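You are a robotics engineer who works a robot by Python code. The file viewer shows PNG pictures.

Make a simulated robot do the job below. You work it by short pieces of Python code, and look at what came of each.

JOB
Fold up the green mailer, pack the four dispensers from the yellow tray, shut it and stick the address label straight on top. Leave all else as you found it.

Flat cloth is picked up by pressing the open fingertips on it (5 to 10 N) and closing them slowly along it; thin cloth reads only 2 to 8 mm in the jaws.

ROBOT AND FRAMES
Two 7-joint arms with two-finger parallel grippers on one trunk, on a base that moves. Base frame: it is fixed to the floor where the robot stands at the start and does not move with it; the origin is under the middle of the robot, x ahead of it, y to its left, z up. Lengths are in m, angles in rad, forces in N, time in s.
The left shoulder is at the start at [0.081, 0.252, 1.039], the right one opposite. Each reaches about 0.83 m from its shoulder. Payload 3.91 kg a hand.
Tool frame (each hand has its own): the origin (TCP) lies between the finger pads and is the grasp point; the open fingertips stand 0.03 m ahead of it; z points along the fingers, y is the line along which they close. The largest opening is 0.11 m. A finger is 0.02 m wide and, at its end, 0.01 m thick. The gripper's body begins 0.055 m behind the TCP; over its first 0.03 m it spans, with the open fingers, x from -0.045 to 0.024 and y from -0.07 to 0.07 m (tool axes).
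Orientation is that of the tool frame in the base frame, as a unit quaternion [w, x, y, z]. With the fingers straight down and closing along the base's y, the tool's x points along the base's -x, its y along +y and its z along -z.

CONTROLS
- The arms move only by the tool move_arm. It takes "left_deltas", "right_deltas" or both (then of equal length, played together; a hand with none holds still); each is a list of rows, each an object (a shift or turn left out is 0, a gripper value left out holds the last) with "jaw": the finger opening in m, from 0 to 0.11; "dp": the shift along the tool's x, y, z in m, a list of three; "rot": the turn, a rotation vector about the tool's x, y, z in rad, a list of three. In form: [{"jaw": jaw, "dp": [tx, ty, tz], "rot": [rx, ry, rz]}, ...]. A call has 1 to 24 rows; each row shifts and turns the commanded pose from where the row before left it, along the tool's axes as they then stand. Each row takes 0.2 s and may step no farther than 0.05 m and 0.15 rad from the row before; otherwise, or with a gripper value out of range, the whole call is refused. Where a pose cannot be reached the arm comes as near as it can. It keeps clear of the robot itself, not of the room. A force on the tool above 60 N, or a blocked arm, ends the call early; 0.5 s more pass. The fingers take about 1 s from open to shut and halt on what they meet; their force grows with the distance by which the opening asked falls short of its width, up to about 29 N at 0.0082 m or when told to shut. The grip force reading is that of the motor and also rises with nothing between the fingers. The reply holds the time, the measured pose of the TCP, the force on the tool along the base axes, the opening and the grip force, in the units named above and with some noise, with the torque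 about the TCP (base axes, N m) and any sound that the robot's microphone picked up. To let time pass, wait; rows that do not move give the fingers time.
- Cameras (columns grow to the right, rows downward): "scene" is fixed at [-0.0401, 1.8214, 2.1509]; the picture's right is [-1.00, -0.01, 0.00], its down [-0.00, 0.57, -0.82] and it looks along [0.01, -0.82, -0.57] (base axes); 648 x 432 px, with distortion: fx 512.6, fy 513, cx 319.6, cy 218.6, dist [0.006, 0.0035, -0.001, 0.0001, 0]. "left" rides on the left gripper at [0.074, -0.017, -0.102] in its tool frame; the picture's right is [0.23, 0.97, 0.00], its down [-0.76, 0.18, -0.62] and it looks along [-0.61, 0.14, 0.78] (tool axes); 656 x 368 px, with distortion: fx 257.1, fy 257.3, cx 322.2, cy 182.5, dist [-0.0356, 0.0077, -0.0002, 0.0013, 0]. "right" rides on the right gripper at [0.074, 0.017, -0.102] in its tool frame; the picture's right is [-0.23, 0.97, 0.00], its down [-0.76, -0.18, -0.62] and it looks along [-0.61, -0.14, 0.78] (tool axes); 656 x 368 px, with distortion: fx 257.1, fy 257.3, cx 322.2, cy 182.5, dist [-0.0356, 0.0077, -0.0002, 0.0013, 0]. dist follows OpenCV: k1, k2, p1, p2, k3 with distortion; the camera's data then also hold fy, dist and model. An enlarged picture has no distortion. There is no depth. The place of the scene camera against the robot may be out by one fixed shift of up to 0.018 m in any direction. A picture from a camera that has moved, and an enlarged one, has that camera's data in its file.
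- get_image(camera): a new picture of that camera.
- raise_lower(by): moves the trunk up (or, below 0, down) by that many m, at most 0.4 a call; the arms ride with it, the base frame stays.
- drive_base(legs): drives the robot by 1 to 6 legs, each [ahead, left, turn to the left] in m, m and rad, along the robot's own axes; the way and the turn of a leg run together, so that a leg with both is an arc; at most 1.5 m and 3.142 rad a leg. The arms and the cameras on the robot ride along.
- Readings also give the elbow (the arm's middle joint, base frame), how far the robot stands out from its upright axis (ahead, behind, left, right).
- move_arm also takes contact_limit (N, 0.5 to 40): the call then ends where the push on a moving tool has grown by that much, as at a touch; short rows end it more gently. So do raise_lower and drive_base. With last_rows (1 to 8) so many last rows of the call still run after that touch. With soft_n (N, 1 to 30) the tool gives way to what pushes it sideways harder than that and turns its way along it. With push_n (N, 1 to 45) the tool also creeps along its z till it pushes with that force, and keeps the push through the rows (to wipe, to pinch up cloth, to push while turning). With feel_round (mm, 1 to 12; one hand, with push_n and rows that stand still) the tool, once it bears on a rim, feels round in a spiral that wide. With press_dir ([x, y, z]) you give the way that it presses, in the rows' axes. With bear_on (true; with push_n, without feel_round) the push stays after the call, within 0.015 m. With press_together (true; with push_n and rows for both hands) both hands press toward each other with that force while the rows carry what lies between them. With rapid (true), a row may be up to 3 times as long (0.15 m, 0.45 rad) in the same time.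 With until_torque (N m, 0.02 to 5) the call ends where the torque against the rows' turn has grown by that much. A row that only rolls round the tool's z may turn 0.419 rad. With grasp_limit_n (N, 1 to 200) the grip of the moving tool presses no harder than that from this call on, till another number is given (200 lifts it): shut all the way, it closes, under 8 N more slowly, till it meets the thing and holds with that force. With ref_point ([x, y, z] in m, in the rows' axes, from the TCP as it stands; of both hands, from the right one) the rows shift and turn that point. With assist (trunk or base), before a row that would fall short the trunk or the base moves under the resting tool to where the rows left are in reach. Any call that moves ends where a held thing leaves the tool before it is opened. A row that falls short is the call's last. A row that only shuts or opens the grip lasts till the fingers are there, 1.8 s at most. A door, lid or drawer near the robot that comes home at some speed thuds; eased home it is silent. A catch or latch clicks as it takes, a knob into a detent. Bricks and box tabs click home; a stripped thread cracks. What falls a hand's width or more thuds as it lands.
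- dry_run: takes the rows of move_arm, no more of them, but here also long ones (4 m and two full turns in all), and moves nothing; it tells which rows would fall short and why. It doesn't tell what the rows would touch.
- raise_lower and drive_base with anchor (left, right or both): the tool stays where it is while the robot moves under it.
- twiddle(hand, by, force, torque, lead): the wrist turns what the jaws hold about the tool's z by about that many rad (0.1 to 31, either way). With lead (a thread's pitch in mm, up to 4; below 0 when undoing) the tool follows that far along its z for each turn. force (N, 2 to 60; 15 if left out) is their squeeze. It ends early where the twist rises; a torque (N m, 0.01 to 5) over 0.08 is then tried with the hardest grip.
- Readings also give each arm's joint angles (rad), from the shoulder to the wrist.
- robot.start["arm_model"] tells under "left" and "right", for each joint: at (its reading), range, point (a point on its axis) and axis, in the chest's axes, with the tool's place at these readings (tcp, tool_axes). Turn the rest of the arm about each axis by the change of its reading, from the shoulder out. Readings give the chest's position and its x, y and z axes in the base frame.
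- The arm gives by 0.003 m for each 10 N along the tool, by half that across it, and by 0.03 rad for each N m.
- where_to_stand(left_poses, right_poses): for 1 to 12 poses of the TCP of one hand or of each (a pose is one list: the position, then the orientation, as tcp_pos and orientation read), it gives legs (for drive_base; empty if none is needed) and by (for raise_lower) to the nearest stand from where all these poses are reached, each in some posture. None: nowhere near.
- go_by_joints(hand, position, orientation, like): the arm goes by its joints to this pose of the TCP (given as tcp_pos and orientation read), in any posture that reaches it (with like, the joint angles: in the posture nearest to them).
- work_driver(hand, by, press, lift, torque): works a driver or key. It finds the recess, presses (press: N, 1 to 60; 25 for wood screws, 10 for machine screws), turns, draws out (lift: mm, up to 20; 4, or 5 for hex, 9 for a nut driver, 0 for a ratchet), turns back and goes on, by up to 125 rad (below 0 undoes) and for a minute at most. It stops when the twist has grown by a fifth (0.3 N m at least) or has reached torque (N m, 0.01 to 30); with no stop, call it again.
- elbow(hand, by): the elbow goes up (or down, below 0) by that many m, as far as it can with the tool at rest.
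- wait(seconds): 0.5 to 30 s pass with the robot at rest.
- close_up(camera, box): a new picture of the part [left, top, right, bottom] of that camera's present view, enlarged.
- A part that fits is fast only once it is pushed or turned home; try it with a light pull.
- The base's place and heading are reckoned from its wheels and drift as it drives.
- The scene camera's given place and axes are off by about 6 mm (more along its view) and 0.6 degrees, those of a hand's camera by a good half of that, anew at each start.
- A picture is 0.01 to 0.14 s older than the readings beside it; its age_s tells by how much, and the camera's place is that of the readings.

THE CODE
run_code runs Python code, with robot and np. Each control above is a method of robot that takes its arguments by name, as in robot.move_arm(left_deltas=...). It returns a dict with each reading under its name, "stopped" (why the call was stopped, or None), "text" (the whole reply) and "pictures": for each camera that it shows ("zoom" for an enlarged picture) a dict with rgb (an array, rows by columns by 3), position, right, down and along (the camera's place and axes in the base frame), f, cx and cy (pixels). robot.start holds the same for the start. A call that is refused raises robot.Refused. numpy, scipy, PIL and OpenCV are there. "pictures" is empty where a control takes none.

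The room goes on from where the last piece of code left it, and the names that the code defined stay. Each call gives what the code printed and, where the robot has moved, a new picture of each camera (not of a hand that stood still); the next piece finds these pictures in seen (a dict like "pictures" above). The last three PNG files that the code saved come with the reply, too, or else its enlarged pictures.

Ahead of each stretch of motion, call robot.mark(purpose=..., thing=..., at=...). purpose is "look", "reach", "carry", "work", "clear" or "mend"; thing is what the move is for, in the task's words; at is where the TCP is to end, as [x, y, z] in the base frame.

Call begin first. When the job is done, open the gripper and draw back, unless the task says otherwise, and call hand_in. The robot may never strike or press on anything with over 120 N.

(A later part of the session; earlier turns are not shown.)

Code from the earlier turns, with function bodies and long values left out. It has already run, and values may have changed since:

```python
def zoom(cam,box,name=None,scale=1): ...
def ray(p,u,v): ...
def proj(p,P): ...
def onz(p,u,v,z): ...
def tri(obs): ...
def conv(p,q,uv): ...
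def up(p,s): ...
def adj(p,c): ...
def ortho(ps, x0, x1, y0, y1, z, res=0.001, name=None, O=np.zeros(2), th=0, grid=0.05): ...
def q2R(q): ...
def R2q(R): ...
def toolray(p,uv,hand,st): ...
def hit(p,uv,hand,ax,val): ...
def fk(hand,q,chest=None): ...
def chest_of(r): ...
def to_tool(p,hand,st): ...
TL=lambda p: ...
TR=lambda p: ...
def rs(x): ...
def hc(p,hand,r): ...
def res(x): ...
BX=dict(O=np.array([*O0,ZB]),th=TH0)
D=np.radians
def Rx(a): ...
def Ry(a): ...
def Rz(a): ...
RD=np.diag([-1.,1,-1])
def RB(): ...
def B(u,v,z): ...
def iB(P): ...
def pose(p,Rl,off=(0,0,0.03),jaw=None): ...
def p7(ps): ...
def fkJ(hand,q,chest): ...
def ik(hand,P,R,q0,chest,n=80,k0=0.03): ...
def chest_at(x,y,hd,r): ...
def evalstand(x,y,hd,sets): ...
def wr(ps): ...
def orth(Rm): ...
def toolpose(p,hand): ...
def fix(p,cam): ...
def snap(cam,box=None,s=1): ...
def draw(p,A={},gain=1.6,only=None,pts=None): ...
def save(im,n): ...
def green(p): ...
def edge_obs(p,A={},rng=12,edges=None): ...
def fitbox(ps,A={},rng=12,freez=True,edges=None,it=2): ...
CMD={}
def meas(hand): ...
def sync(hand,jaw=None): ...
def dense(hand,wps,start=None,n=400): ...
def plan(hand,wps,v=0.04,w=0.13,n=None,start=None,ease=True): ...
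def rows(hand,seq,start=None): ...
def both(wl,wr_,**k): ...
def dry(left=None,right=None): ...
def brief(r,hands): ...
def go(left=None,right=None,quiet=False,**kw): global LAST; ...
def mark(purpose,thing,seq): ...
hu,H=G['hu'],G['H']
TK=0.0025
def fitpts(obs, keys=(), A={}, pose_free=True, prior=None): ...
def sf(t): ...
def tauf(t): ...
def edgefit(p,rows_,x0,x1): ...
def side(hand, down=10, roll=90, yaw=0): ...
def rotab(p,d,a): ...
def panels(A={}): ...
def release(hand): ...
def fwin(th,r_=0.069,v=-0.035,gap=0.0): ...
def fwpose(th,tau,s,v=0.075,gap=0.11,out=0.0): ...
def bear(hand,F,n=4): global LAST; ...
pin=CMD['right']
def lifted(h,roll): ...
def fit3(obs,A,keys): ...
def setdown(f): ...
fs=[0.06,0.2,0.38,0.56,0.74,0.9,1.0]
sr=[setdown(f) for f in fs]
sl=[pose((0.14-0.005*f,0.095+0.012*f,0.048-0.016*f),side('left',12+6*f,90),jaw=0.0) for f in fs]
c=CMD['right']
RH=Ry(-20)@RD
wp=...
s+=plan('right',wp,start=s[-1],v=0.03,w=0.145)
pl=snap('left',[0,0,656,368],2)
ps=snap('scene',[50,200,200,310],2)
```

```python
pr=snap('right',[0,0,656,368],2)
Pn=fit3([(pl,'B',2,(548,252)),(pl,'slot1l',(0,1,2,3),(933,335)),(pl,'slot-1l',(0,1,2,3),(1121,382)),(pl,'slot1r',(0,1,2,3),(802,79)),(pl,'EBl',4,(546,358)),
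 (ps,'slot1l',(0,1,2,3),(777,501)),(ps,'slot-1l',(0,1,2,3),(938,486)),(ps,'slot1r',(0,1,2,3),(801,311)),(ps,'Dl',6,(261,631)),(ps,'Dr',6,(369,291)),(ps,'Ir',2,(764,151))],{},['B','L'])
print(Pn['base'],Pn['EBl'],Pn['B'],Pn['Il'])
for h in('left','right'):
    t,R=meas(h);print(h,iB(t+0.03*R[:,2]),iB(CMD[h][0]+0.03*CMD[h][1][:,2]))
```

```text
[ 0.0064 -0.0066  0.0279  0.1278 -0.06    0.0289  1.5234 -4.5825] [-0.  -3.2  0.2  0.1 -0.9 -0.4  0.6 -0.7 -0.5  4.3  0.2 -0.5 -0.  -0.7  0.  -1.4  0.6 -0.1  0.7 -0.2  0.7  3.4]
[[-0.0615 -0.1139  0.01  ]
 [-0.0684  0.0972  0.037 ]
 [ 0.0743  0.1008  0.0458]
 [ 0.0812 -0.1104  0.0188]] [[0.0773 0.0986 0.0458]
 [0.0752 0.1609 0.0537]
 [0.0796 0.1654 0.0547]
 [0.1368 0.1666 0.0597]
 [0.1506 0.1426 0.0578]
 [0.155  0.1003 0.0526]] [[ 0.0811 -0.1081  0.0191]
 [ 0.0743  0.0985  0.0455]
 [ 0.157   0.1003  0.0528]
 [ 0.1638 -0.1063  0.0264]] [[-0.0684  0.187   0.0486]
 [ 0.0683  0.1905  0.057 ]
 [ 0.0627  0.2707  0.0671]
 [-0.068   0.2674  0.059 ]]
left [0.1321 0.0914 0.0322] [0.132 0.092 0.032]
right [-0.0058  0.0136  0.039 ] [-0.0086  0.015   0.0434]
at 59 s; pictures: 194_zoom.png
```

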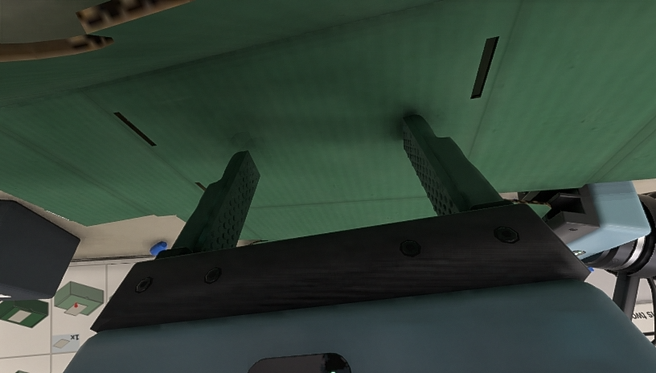

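```python
sync('right');c=CMD['right']
fs=[0.1,0.3,0.55,0.8,1.0]
sr=[(c[0]+RB()@[-0.001*f,0.001*f,-0.035*f],c[1],0.09) for f in fs]
sl=[pose((0.132-0.002*f,0.092-0.003*f,0.032),side('left',18,90),jaw=0.0) for f in fs]
mark('work','green mailer back wall',sr);go(sl,sr)
rb=bear('right',26,n=5)
pl=snap('left',[0,0,656,368],2);ps=snap('scene',[70,190,220,300],2);pr=snap('right',[0,0,656,368],2)
save(draw(pl,{'B':42,'F':72}),'l.png');save(draw(ps,{'B':42,'F':72}),'s.png');save(draw(pr,{'B':42,'F':72}),'r.png')
```

```text
left tcp(box) [0.1301 0.1195 0.0385] F(box) [ 2.3  3.  -4.7] T [0.0, -0.03, 0.0] gap 0.0001 grip 23.6 q [1.323, 0.887, -0.977, 1.375, 2.389, -0.998, 1.689] elb [0.4209, 0.5752, 0.9964]
right tcp(box) [-0.015   0.0167  0.042 ] F(box) [-0.5 -1.  17.5] T [0.03, -0.01, 0.14] gap 0.0898 grip 0.1 q [2.063, -0.014, -1.751, 1.662, -1.918, 1.36, -1.616] elb [0.5691, -0.1386, 1.1376]
t 60.8 stopped: None ["left joints allow a turn about the tool's z of: [4.887, -1.571]", "right joints allow a turn about the tool's z of: [5.236, -1.396]"] chest [0.2197, 0.081, 1.1469]
left meas-cmd (box mm) [-0.6  1.2 -3. ] rot deg [ 0.45  0.14 -0.54]
right meas-cmd (box mm) [2.2 0.4 8.7] rot deg [ 0.09 -0.38  0.17]
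right tcp(box) [-0.0152  0.0167  0.0404] F(box) [ 2.  -1.8 25.9] T [-0.07, -0.11, 0.1] gap 0.0898 grip 0.1 q [2.059, -0.014, -1.756, 1.662, -1.929, 1.356, -1.613] elb [0.571, -0.1374, 1.1393]
t 62.4 stopped: None ["right joints allow a turn about the tool's z of: [5.236, -1.396]"] chest [0.2185, 0.0814, 1.1445]
at 62 s; pictures: scene, right, l.png, s.png, r.png
```

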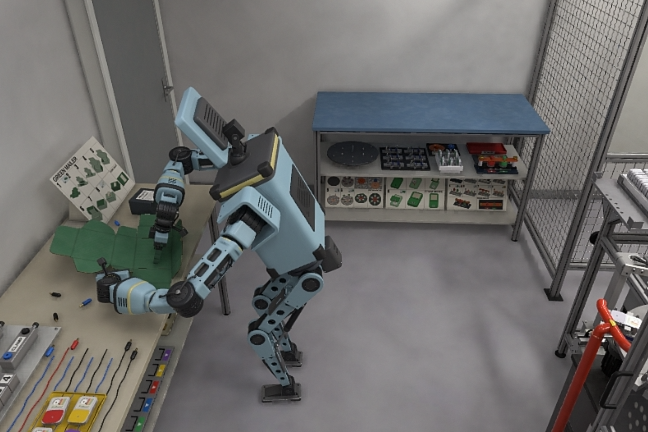

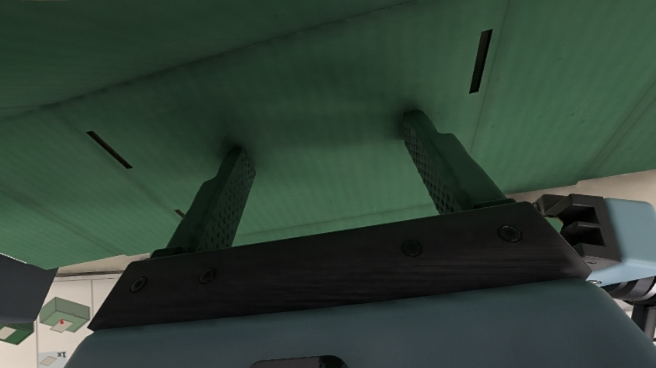

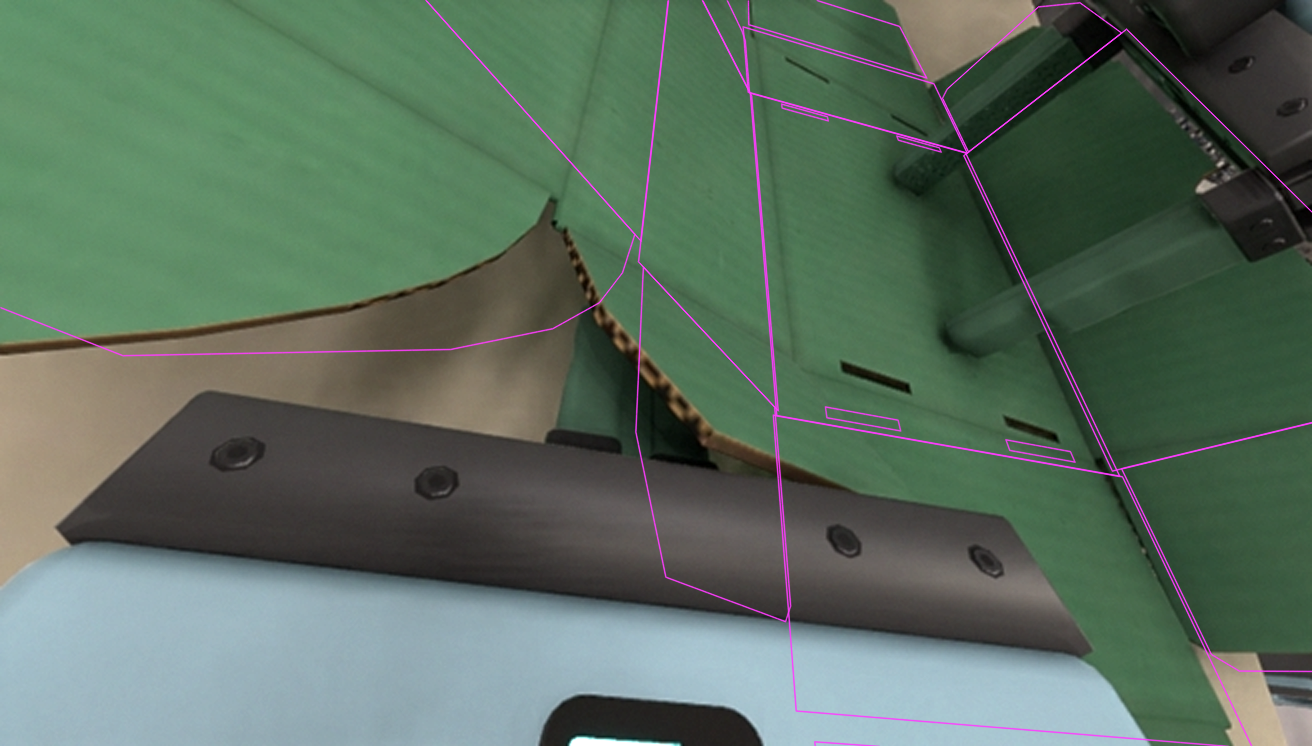

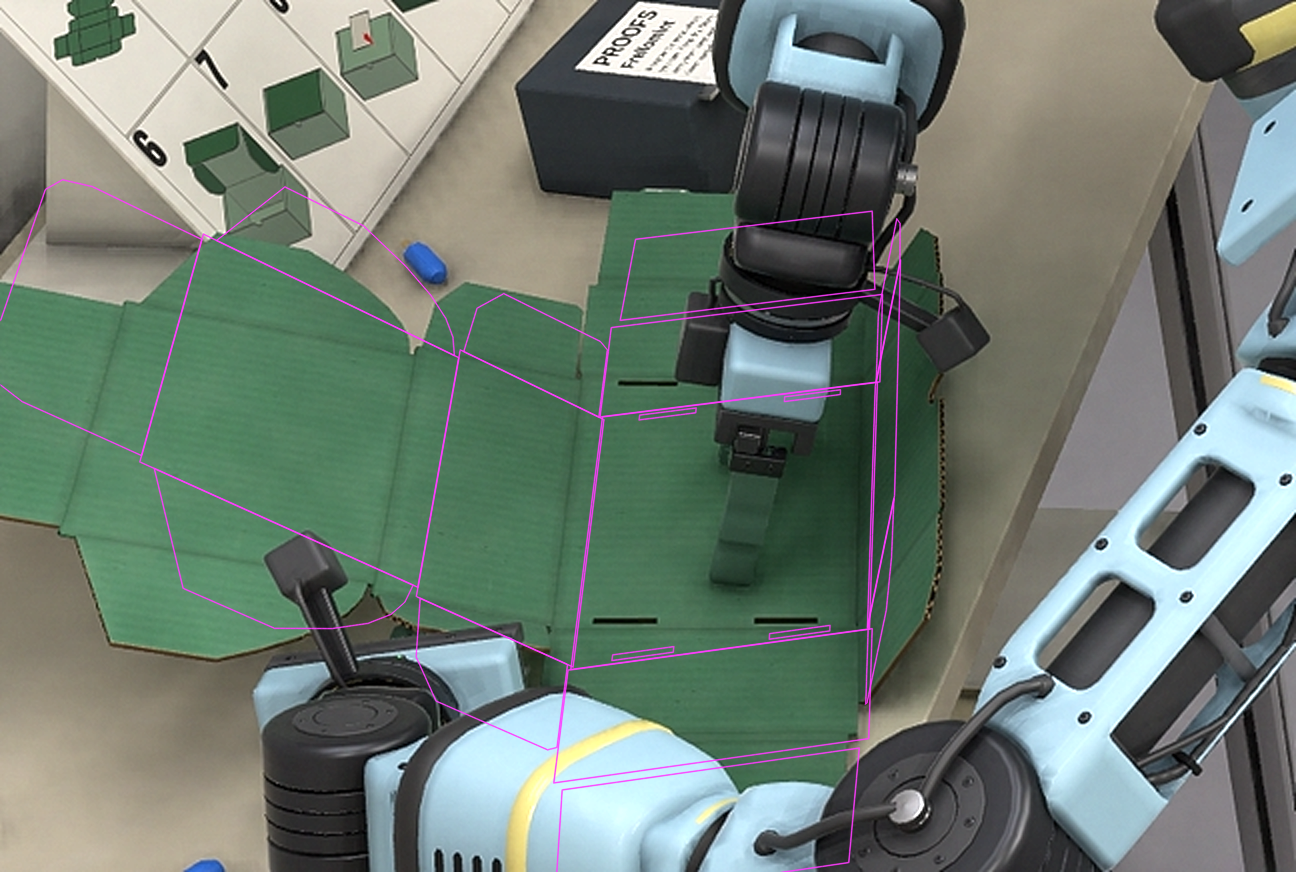

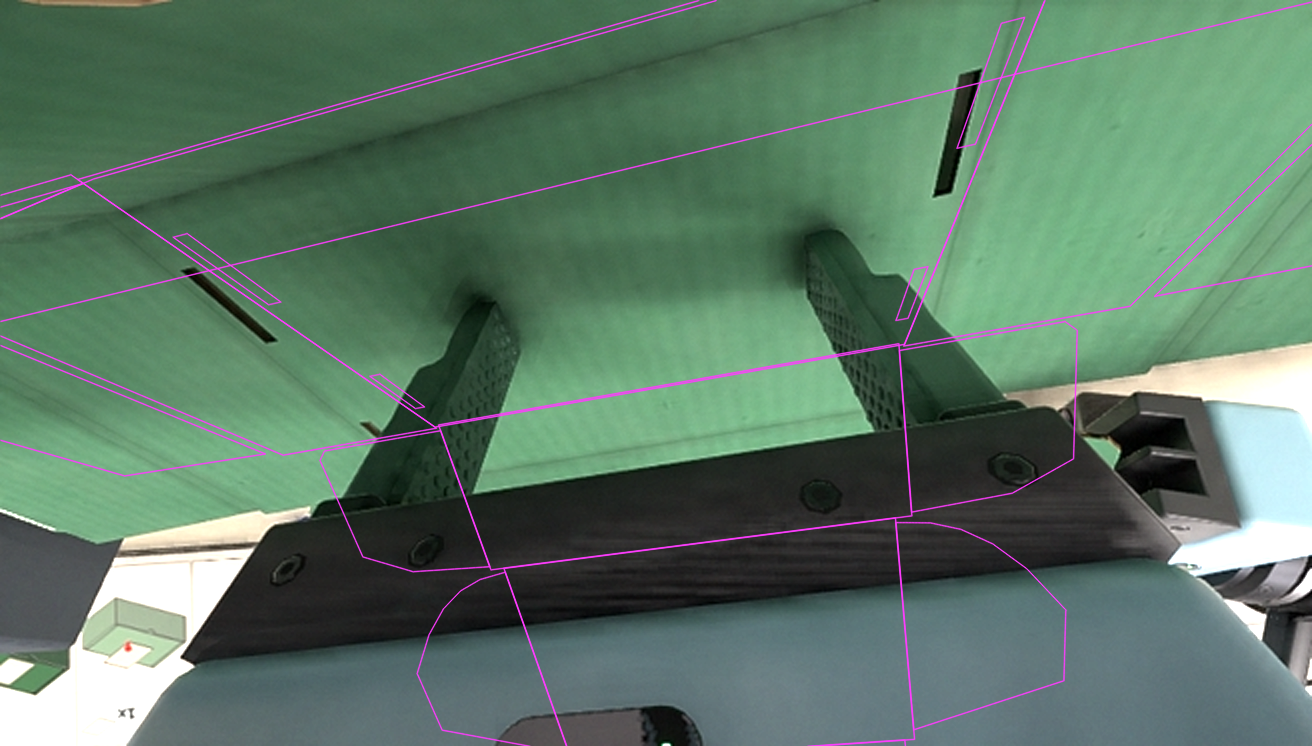

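```python
Pn=fit3([(pl,'B',2,(557,224)),(pl,'slot1l',(0,1,2,3),(876,377)),(pl,'slot-1l',(0,1,2,3),(1032,429)),(pl,'slot1r',(0,1,2,3),(807,70)),(pl,'slot-1r',(0,1,2,3),(908,125)),(pl,'EBl',3,(712,429)),
 (pr,'slot-1l',(0,1,2,3),(958,134)),(pr,'slot-1r',(0,1,2,3),(229,305)),
 (ps,'slot1l',(0,1,2,3),(625,621)),(ps,'slot-1l',(0,1,2,3),(786,621)),(ps,'slot1r',(0,1,2,3),(648,383)),(ps,'Dl',6,(110,644)),(ps,'Ir',2,(611,192)),(ps,'B',3,(413,350))],{},['B','L','EBl'])
print(Pn['base'],Pn['EBl'],Pn['B'],Pn['Ir'])
r=robot.wait(seconds=0.8);LAST=r;brief(r,['left','right'])
```

```text
[ 0.0067 -0.0061  0.0118 -0.0026 -0.1838  0.0108 12.3178 -0.2586 28.7571] [ 0.4  0.4  0.7 -0.  -0.8 -0.7  0.7  0.5  1.2  0.7 -0.3 -0.3 -0.7 -0.2  1.2  1.3  0.1 -0.5 -0.2 -0.6 -0.2 -0.6  0.4  0.1  0.1  1.7  0.6 -0.8]
[[-0.0624 -0.1134 -0.0009]
 [-0.0647  0.0996 -0.0016]
 [ 0.0759  0.1012  0.0245]
 [ 0.0782 -0.1118  0.0253]] [[0.0785 0.0983 0.0255]
 [0.0662 0.1533 0.0531]
 [0.0695 0.1573 0.0569]
 [0.1225 0.1579 0.0792]
 [0.1392 0.1366 0.0734]
 [0.1504 0.0991 0.0558]] [[ 0.0779 -0.1095  0.0252]
 [ 0.0757  0.0989  0.0245]
 [ 0.1522  0.0998  0.0567]
 [ 0.1544 -0.1086  0.0574]] [[-0.0585 -0.2039  0.    ]
 [ 0.0762 -0.2024  0.025 ]
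 [ 0.074  -0.2834  0.0248]
 [-0.0547 -0.2848  0.0008]]
left tcp(box) [0.1301 0.1185 0.0385] F(box) [ 0.1  2.4 -7. ] T [0.06, -0.08, -0.01] gap 0.0001 grip 22.5 q [1.323, 0.89, -0.979, 1.386, 2.386, -0.99, 1.696] elb [0.4221, 0.5758, 0.9976]
right tcp(box) [-0.0152  0.0167  0.0405] F(box) [ 2.  -1.6 26.1] T [-0.03, -0.08, 0.1] gap 0.0898 grip 0.0 q [2.059, -0.014, -1.756, 1.663, -1.929, 1.356, -1.613] elb [0.571, -0.1374, 1.1393]
t 63.2 stopped: None [] chest [0.2185, 0.0814, 1.1444]
at 63 s; pictures: scene
```

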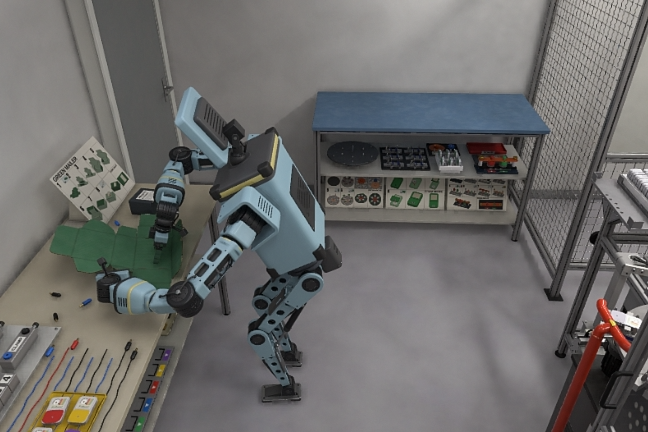

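```python
robot.mark(purpose='work',thing='green mailer back wall',at=[float(x) for x in B(-0.016,0.017,0.032)])
rb=bear('right',38,n=7);brief(rb,['left'])
pl=snap('left',[0,0,656,368],2);ps=snap('scene',[70,190,220,300],2);pr=snap('right',[0,0,656,368],2)
save(draw(pl,{'B':42,'F':72}),'l.png');save(draw(ps,{'B':42,'F':72}),'s.png');save(draw(pr,{'B':42,'F':72}),'r.png')
```

```text
right tcp(box) [-0.0151  0.0152  0.0309] F(box) [ 2.6 -3.5 35.1] T [-0.14, -0.15, 0.09] gap 0.0898 grip 0.1 q [2.046, -0.017, -1.772, 1.655, -1.951, 1.344, -1.606] elb [0.5681, -0.1353, 1.1309]
t 64.8 stopped: None ["right joints allow a turn about the tool's z of: [5.236, -1.396]"] chest [0.217, 0.0807, 1.1449]
left tcp(box) [0.1284 0.1187 0.0397] F(box) [ 0.6  3.2 -5.6] T [0.05, -0.06, -0.03] gap 0.0001 grip 23.0 q [1.325, 0.892, -0.977, 1.384, 2.388, -0.991, 1.698] elb [0.4221, 0.5758, 0.9976]
t 64.8 stopped: None ["right joints allow a turn about the tool's z of: [5.236, -1.396]"] chest [0.217, 0.0807, 1.1449]
at 65 s; pictures: scene, right, l.png, s.png, r.png
```

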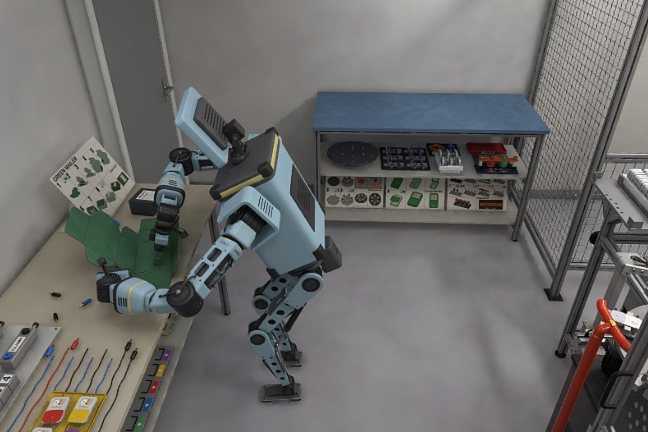

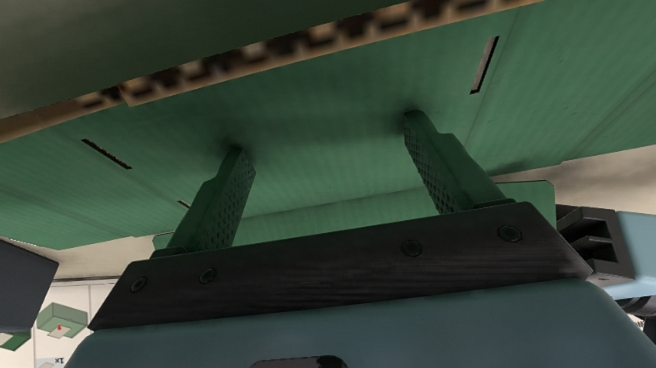

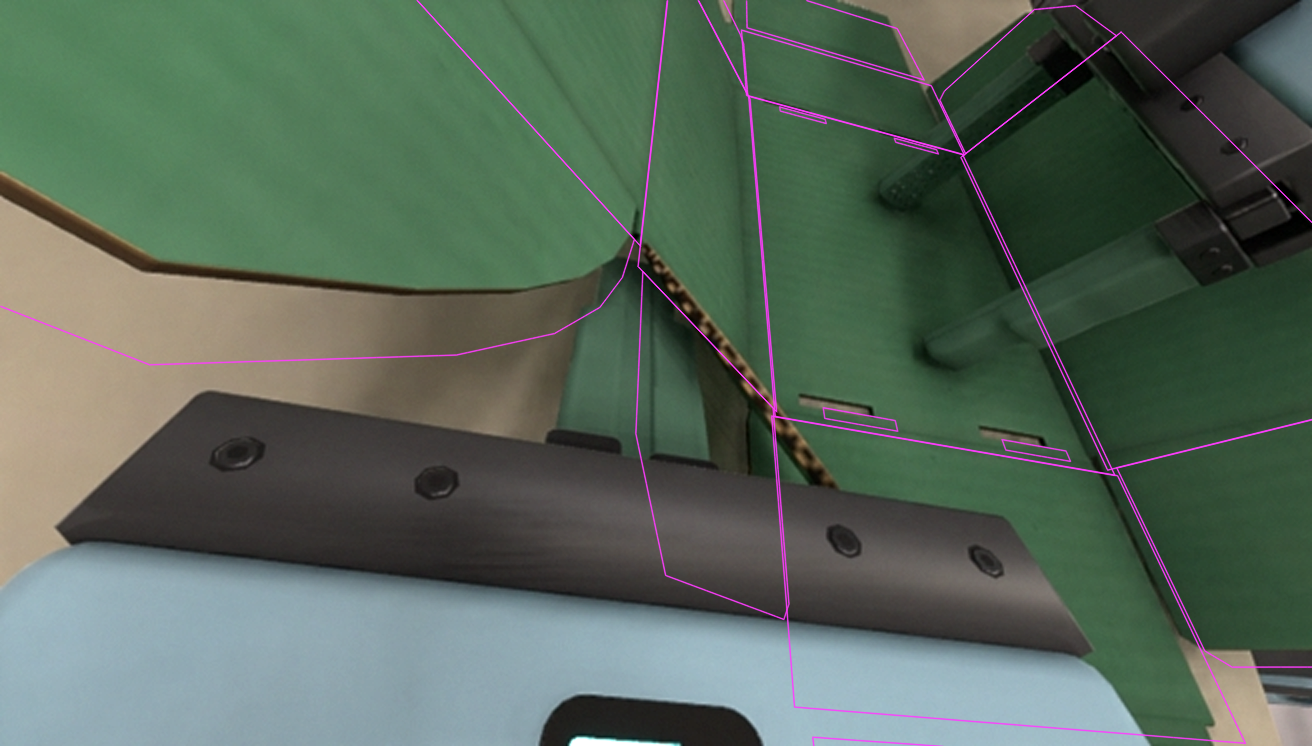

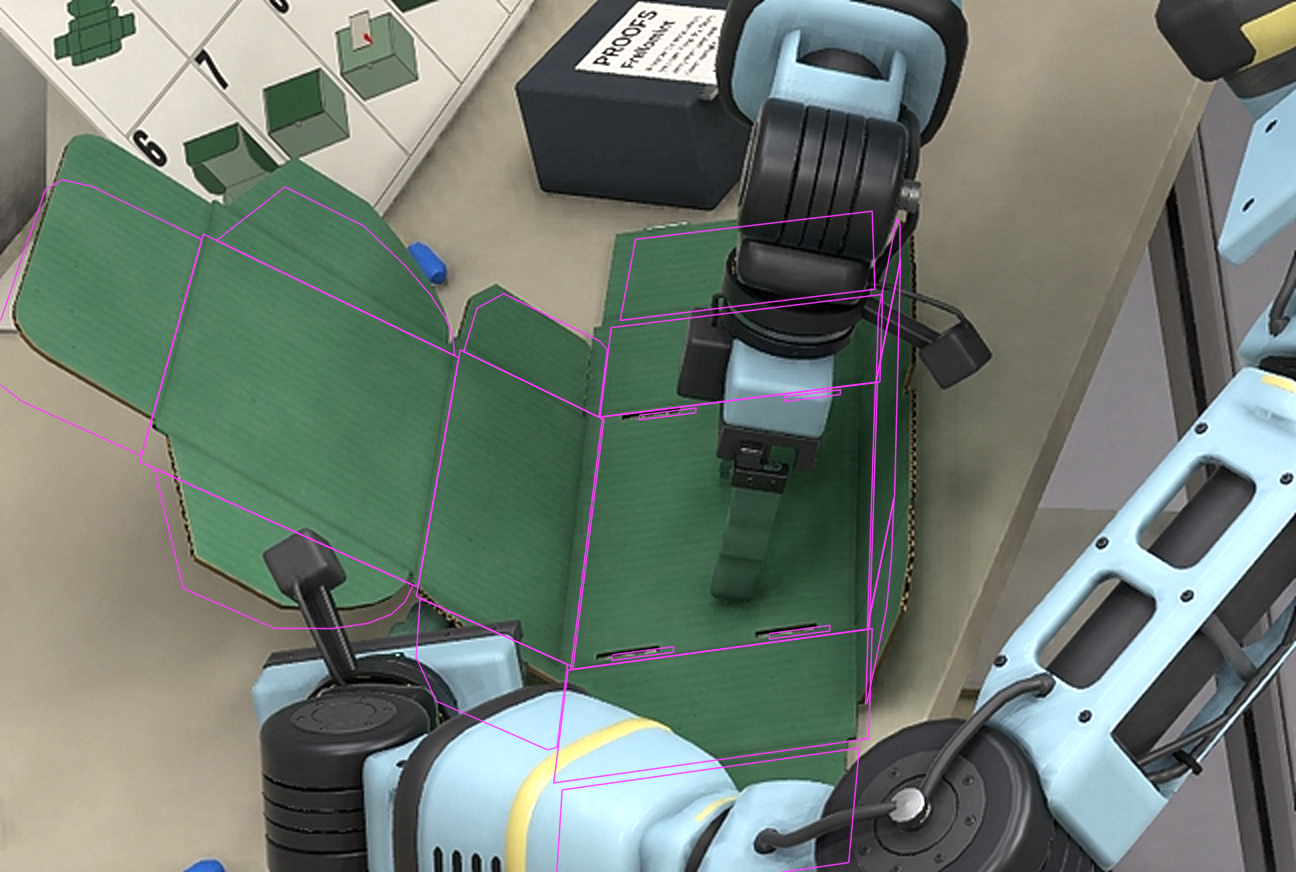

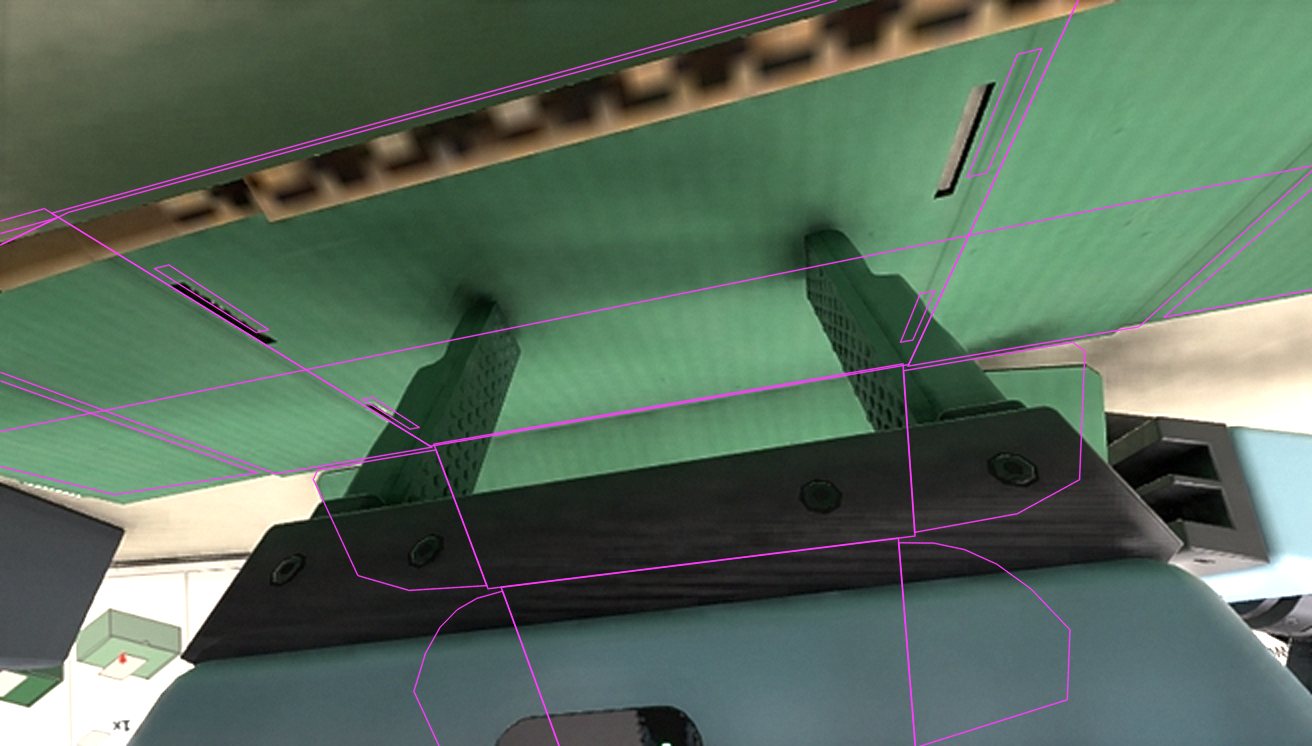

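```python
A=fitpts([(pl,'slot1l',(0,1,2,3),(836,405)),(pl,'slot-1l',(0,1,2,3),(1012,435)),(pl,'Dl',5,(413,288)),(pl,'Dl',6,(152,259)),
 (pr,'slot-1l',(0,1,2,3),(965,140)),(pr,'slot-1r',(0,1,2,3),(223,313)),
 (ps,'slot1l',(0,1,2,3),(628,653)),(ps,'slot-1l',(0,1,2,3),(787,631)),(ps,'slot1r',(0,1,2,3),(651,413)),(ps,'Dl',6,(194,555)),(ps,'Ir',2,(616,235)),(ps,'B',3,(453,340))],['B','L'],{'B':45})
pz=snap('left',[260,90,440,250],2)
for e in(30,):
    A['EBl']=38;A['F']=71
t,R=meas('left');tip=[t+R@[x,y,0.03] for x in(-.01,.01) for y in(-.008,.008)]
print([iB(x) for x in tip]);save(draw(pz,A,pts=tip),'l.png')
print(panels(A)['EBl'])
```

```text
pose [0.6597 0.159 ] 14.14 {'B': 77.5, 'L': -66.7} res mm [  4.3  -4.9   2.2  -7.8   8.5  10.  -31.5  -2.2  -8.8   2.4  -4.5   6.7   4.2  -6.4   2.8  -7.4  -1.   -4.8  21.2  32.1  -4.5  -1.2  36.9 -26.3]
[array([0.1344, 0.1013, 0.0227]), array([0.1184, 0.1019, 0.0228]), array([0.1342, 0.0949, 0.0417]), array([0.1182, 0.0956, 0.0417])]
[[0.0712 0.1034 0.0019]
 [0.0334 0.1529 0.0103]
 [0.0317 0.1565 0.0153]
 [0.0442 0.1565 0.0714]
 [0.0617 0.1372 0.0808]
 [0.0881 0.1034 0.078 ]]
at 65 s; pictures: l.png
```

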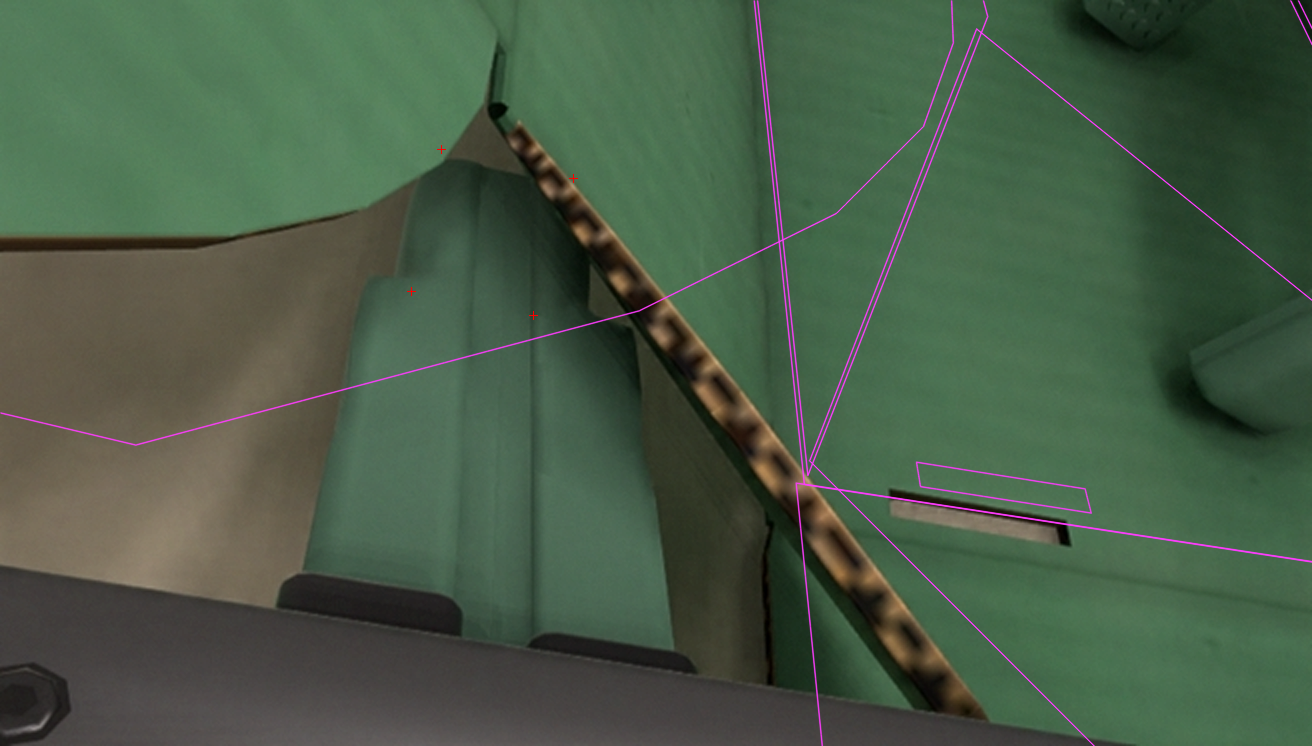

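```python
A=fitpts([(pl,'slot1l',(0,1,2,3),(836,405)),(pl,'slot-1l',(0,1,2,3),(1012,435)),(pl,'Dl',5,(152,259)),
 (pr,'slot-1l',(0,1,2,3),(965,140)),(pr,'slot-1r',(0,1,2,3),(223,313)),
 (ps,'slot1l',(0,1,2,3),(628,653)),(ps,'slot-1l',(0,1,2,3),(787,631)),(ps,'slot1r',(0,1,2,3),(651,413)),(ps,'Dl',6,(194,555)),(ps,'Ir',2,(616,235)),(ps,'B',3,(453,340))],['B','L'],{'B':45})
A['EBl']=38;A['F']=71
print([iB(x) for x in tip]);save(draw(pz,A,pts=tip),'l.png')
print(panels(A)['EBl'])
```

```text
pose [0.6587 0.1659] 12.7 {'B': 46.4, 'L': 3.1} res mm [ 2.1  0.2  2.3  0.6  0.4  0.1  0.4  3.5  1.9  3.1  0.4 -1.9 -0.9 -1.7  0.8 -1.3  0.3  0.6  2.1  1.  -0.6 -0.6]
[array([0.1312, 0.0976, 0.0227]), array([0.1152, 0.0979, 0.0228]), array([0.1312, 0.0913, 0.0417]), array([0.1152, 0.0915, 0.0417])]
[[0.0729 0.1034 0.0016]
 [0.0449 0.1529 0.0283]
 [0.046  0.1565 0.0334]
 [0.0856 0.1565 0.0751]
 [0.1055 0.1372 0.0741]
 [0.1266 0.1034 0.0581]]
at 65 s; pictures: l.png
```

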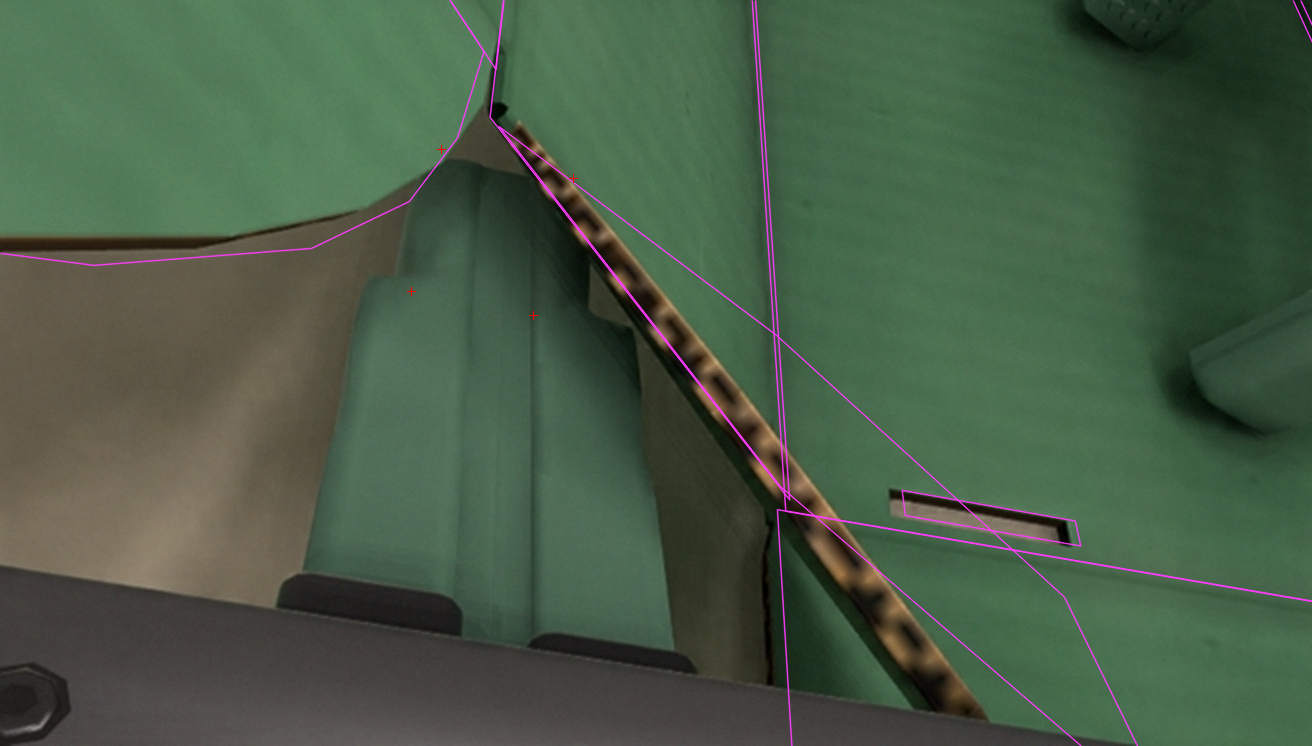

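```python
def bwpose(th,rc,v,down,yaw,jaw=0.0):
    c,sn=np.cos(D(th)),np.sin(D(th));d=TK/2+0.0095*abs(c)+0.007*abs(sn)
    return pose((hu+rc*c+d*sn,v,-TK/2+rc*sn-d*c),side('left',down,90,-yaw),jaw=jaw)
print(iB(CMD['left'][0]+0.03*CMD['left'][1][:,2]),iB(bwpose(46,0.06,0.094,18,0)[0]+0.03*CMD['left'][1][:,2]))
I=np.interp
arc=[bwpose(t,I(t,[46,100],[0.061,0.066]),I(t,[46,80],[0.094,0.089]),I(t,[46,90],[18,12]),I(t,[50,95],[0,14])) for t in range(54,127,8)]
s=plan('left',arc,v=0.012,w=0.08);print(len(s));dry(s)
q=LAST['left_joint angles'];ch=chest_of(LAST)
for ps in s[::2]:
    q,e,pts_,m=ik('left',ps[0],ps[1],q,ch,n=20,k0=0);print(iB(ps[0]),q.round(2),pts_[3].round(2),pts_[5].round(3))
```

```text
[0.1231 0.0929 0.032 ] [0.1223 0.094  0.033 ]
9
DRY every row is in reach
[0.1208 0.1216 0.0461] [ 1.32  0.89 -0.97  1.39  2.4  -0.99  1.69] [0.42 0.58 1.  ] [0.712 0.488 0.966]
[0.1066 0.1193 0.0621] [ 1.33  0.88 -0.95  1.39  2.45 -1.09  1.66] [0.42 0.57 1.  ] [0.716 0.488 0.973]
[0.087  0.1176 0.0701] [ 1.32  0.87 -0.94  1.38  2.49 -1.2   1.62] [0.42 0.57 1.  ] [0.717 0.485 0.973]
[0.0654 0.1175 0.0706] [ 1.29  0.91 -0.93  1.47  2.5  -1.17  1.62] [0.41 0.58 1.  ] [0.701 0.481 0.973]
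[0.0499 0.1175 0.0657] [ 1.25  0.94 -0.93  1.54  2.51 -1.13  1.61] [0.4  0.59 1.  ] [0.686 0.477 0.968]
at 65 s; pictures: scene
```

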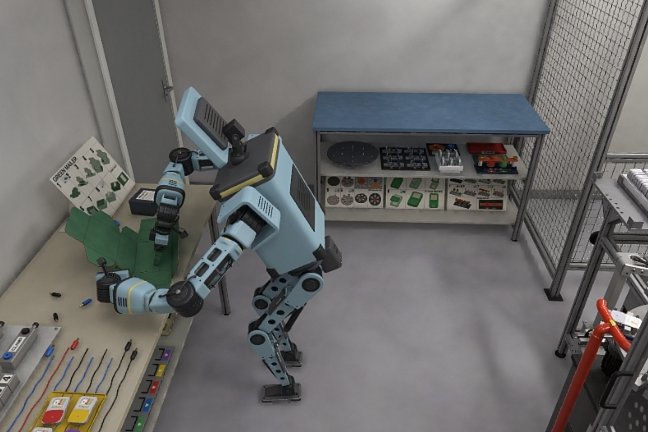

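```python
mark('work','green mailer back wall',s);r=go(s,contact_limit=14);brief(r,['right'])
pl=snap('left',[0,0,656,368],2);ps=snap('scene',[90,140,250,300],2)
A={'B':122,'F':71,'L':-5}
save(draw(pl,A),'l.png');save(draw(ps,A),'s.png')
```

```text
left tcp(box) [0.0616 0.117  0.0735] F(box) [ 9.9  1.6 -3.6] T [0.15, -0.2, 0.18] gap 0.0001 grip 22.4 q [1.265, 0.927, -0.906, 1.51, 2.477, -1.145, 1.642] elb [0.4059, 0.5869, 0.9958]
t 68.9 stopped: stopped in row 9 (left hand): the force on the tool changed by as much as was asked; the commanded pose now lies on the row's line, as far along as the tool got ["left joints allow a turn about the tool's z of: [4.887, -1.571]", "stopped in row 9 (left hand): the force on the tool changed by as much as was asked; the commanded pose now lies on the row's line, as far along as the tool got"] chest [0.2171, 0.0804, 1.1447]
left meas-cmd (box mm) [13.8 -1.2  7. ] rot deg [ 0.66 -0.43  0.98]
right tcp(box) [-0.0236  0.021   0.0332] F(box) [-4.3 -5.1 37.5] T [0.25, 0.15, 0.34] gap 0.0898 grip 0.1 q [2.046, -0.009, -1.763, 1.663, -1.944, 1.335, -1.614] elb [0.569, -0.1378, 1.1323]
t 68.9 stopped: stopped in row 9 (left hand): the force on the tool changed by as much as was asked; the commanded pose now lies on the row's line, as far along as the tool got ["left joints allow a turn about the tool's z of: [4.887, -1.571]", "stopped in row 9 (left hand): the force on the tool changed by as much as was asked; the commanded pose now lies on the row's line, as far along as the tool got"] chest [0.2171, 0.0804, 1.1447]
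at 69 s; pictures: scene, left, l.png, s.png
```

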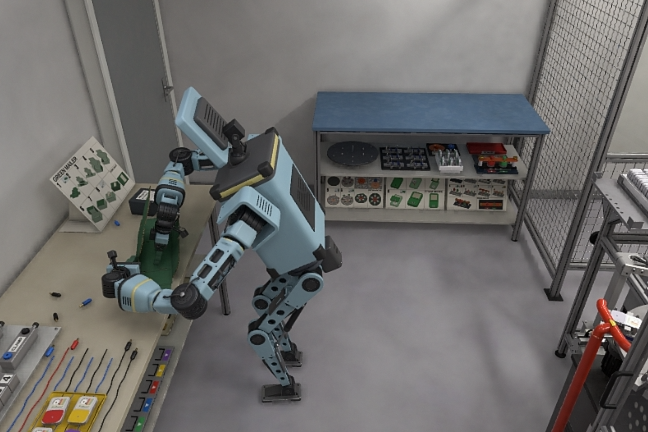

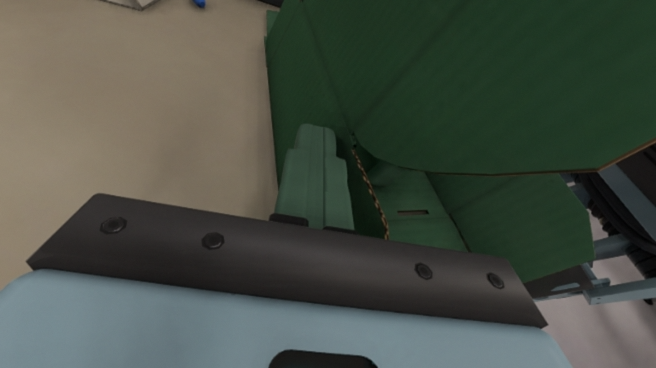

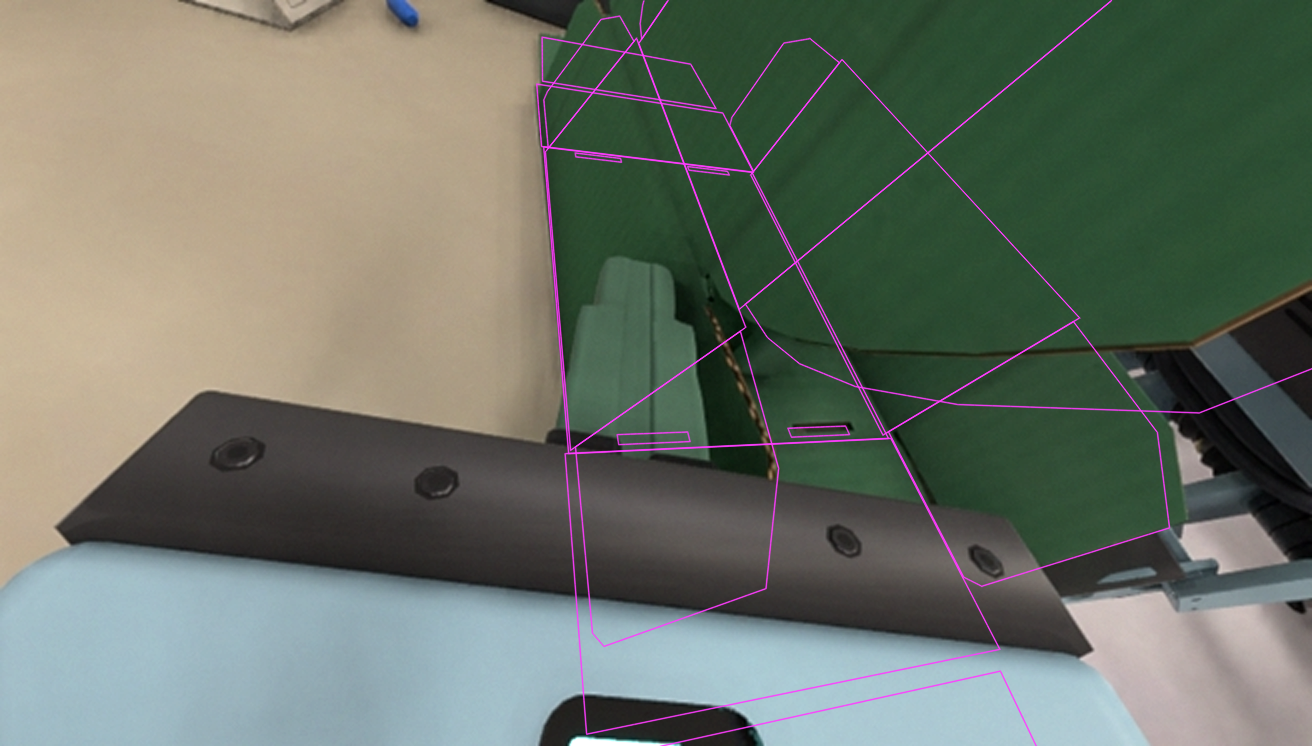

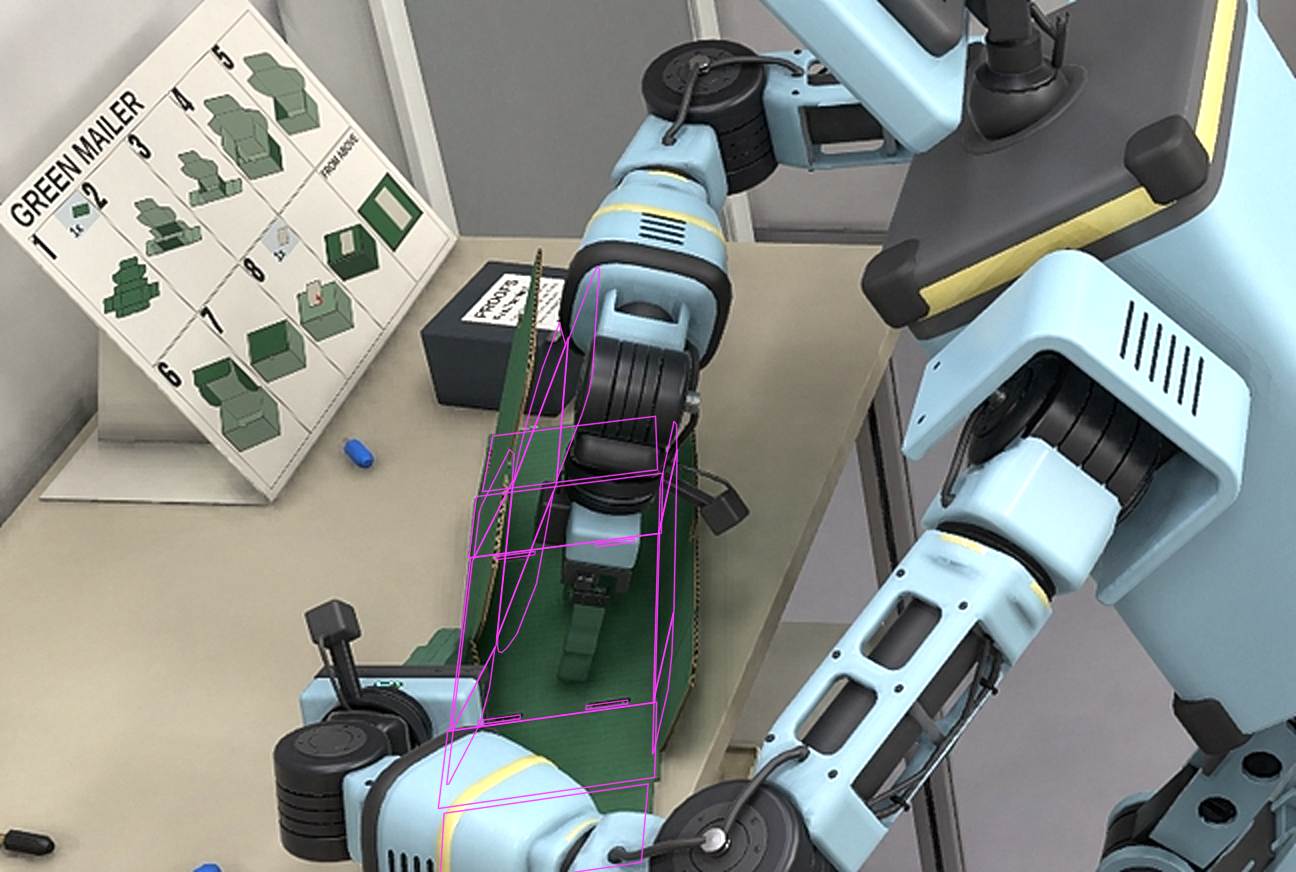

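```python
A=fitpts([(pl,'slot-1l',(0,1,2,3),(821,429)),(pl,'Dl',5,(1191,343)),(pl,'B',2,(711,298)),(ps,'slot1l',(0,1,2,3),(503,719)),(ps,'slot-1l',(0,1,2,3),(608,704)),(ps,'T',6,(540,250))],['B','L'],{'B':113,'F':71},pose_free=False)
pz=snap('left',[280,100,480,260],2);ps2=snap('scene',[170,235,230,290],2);pr=snap('right',[328,60,656,300],2)
A['EBl']=5
save(draw(pz,A,3),'l.png');save(draw(ps2,None,2.5),'s.png');save(draw(pr,A,2),'r.png')
```

```text
pose [0.6587 0.1659] 12.7 {'B': 110.5, 'F': 71, 'L': -0.1} res mm [-1.1  0.9 -2.9  4.2 -1.4  2.4 -3.3  0.2 -1.2  0.2 -0.3  0.8]
at 69 s; pictures: l.png, s.png, r.png
```

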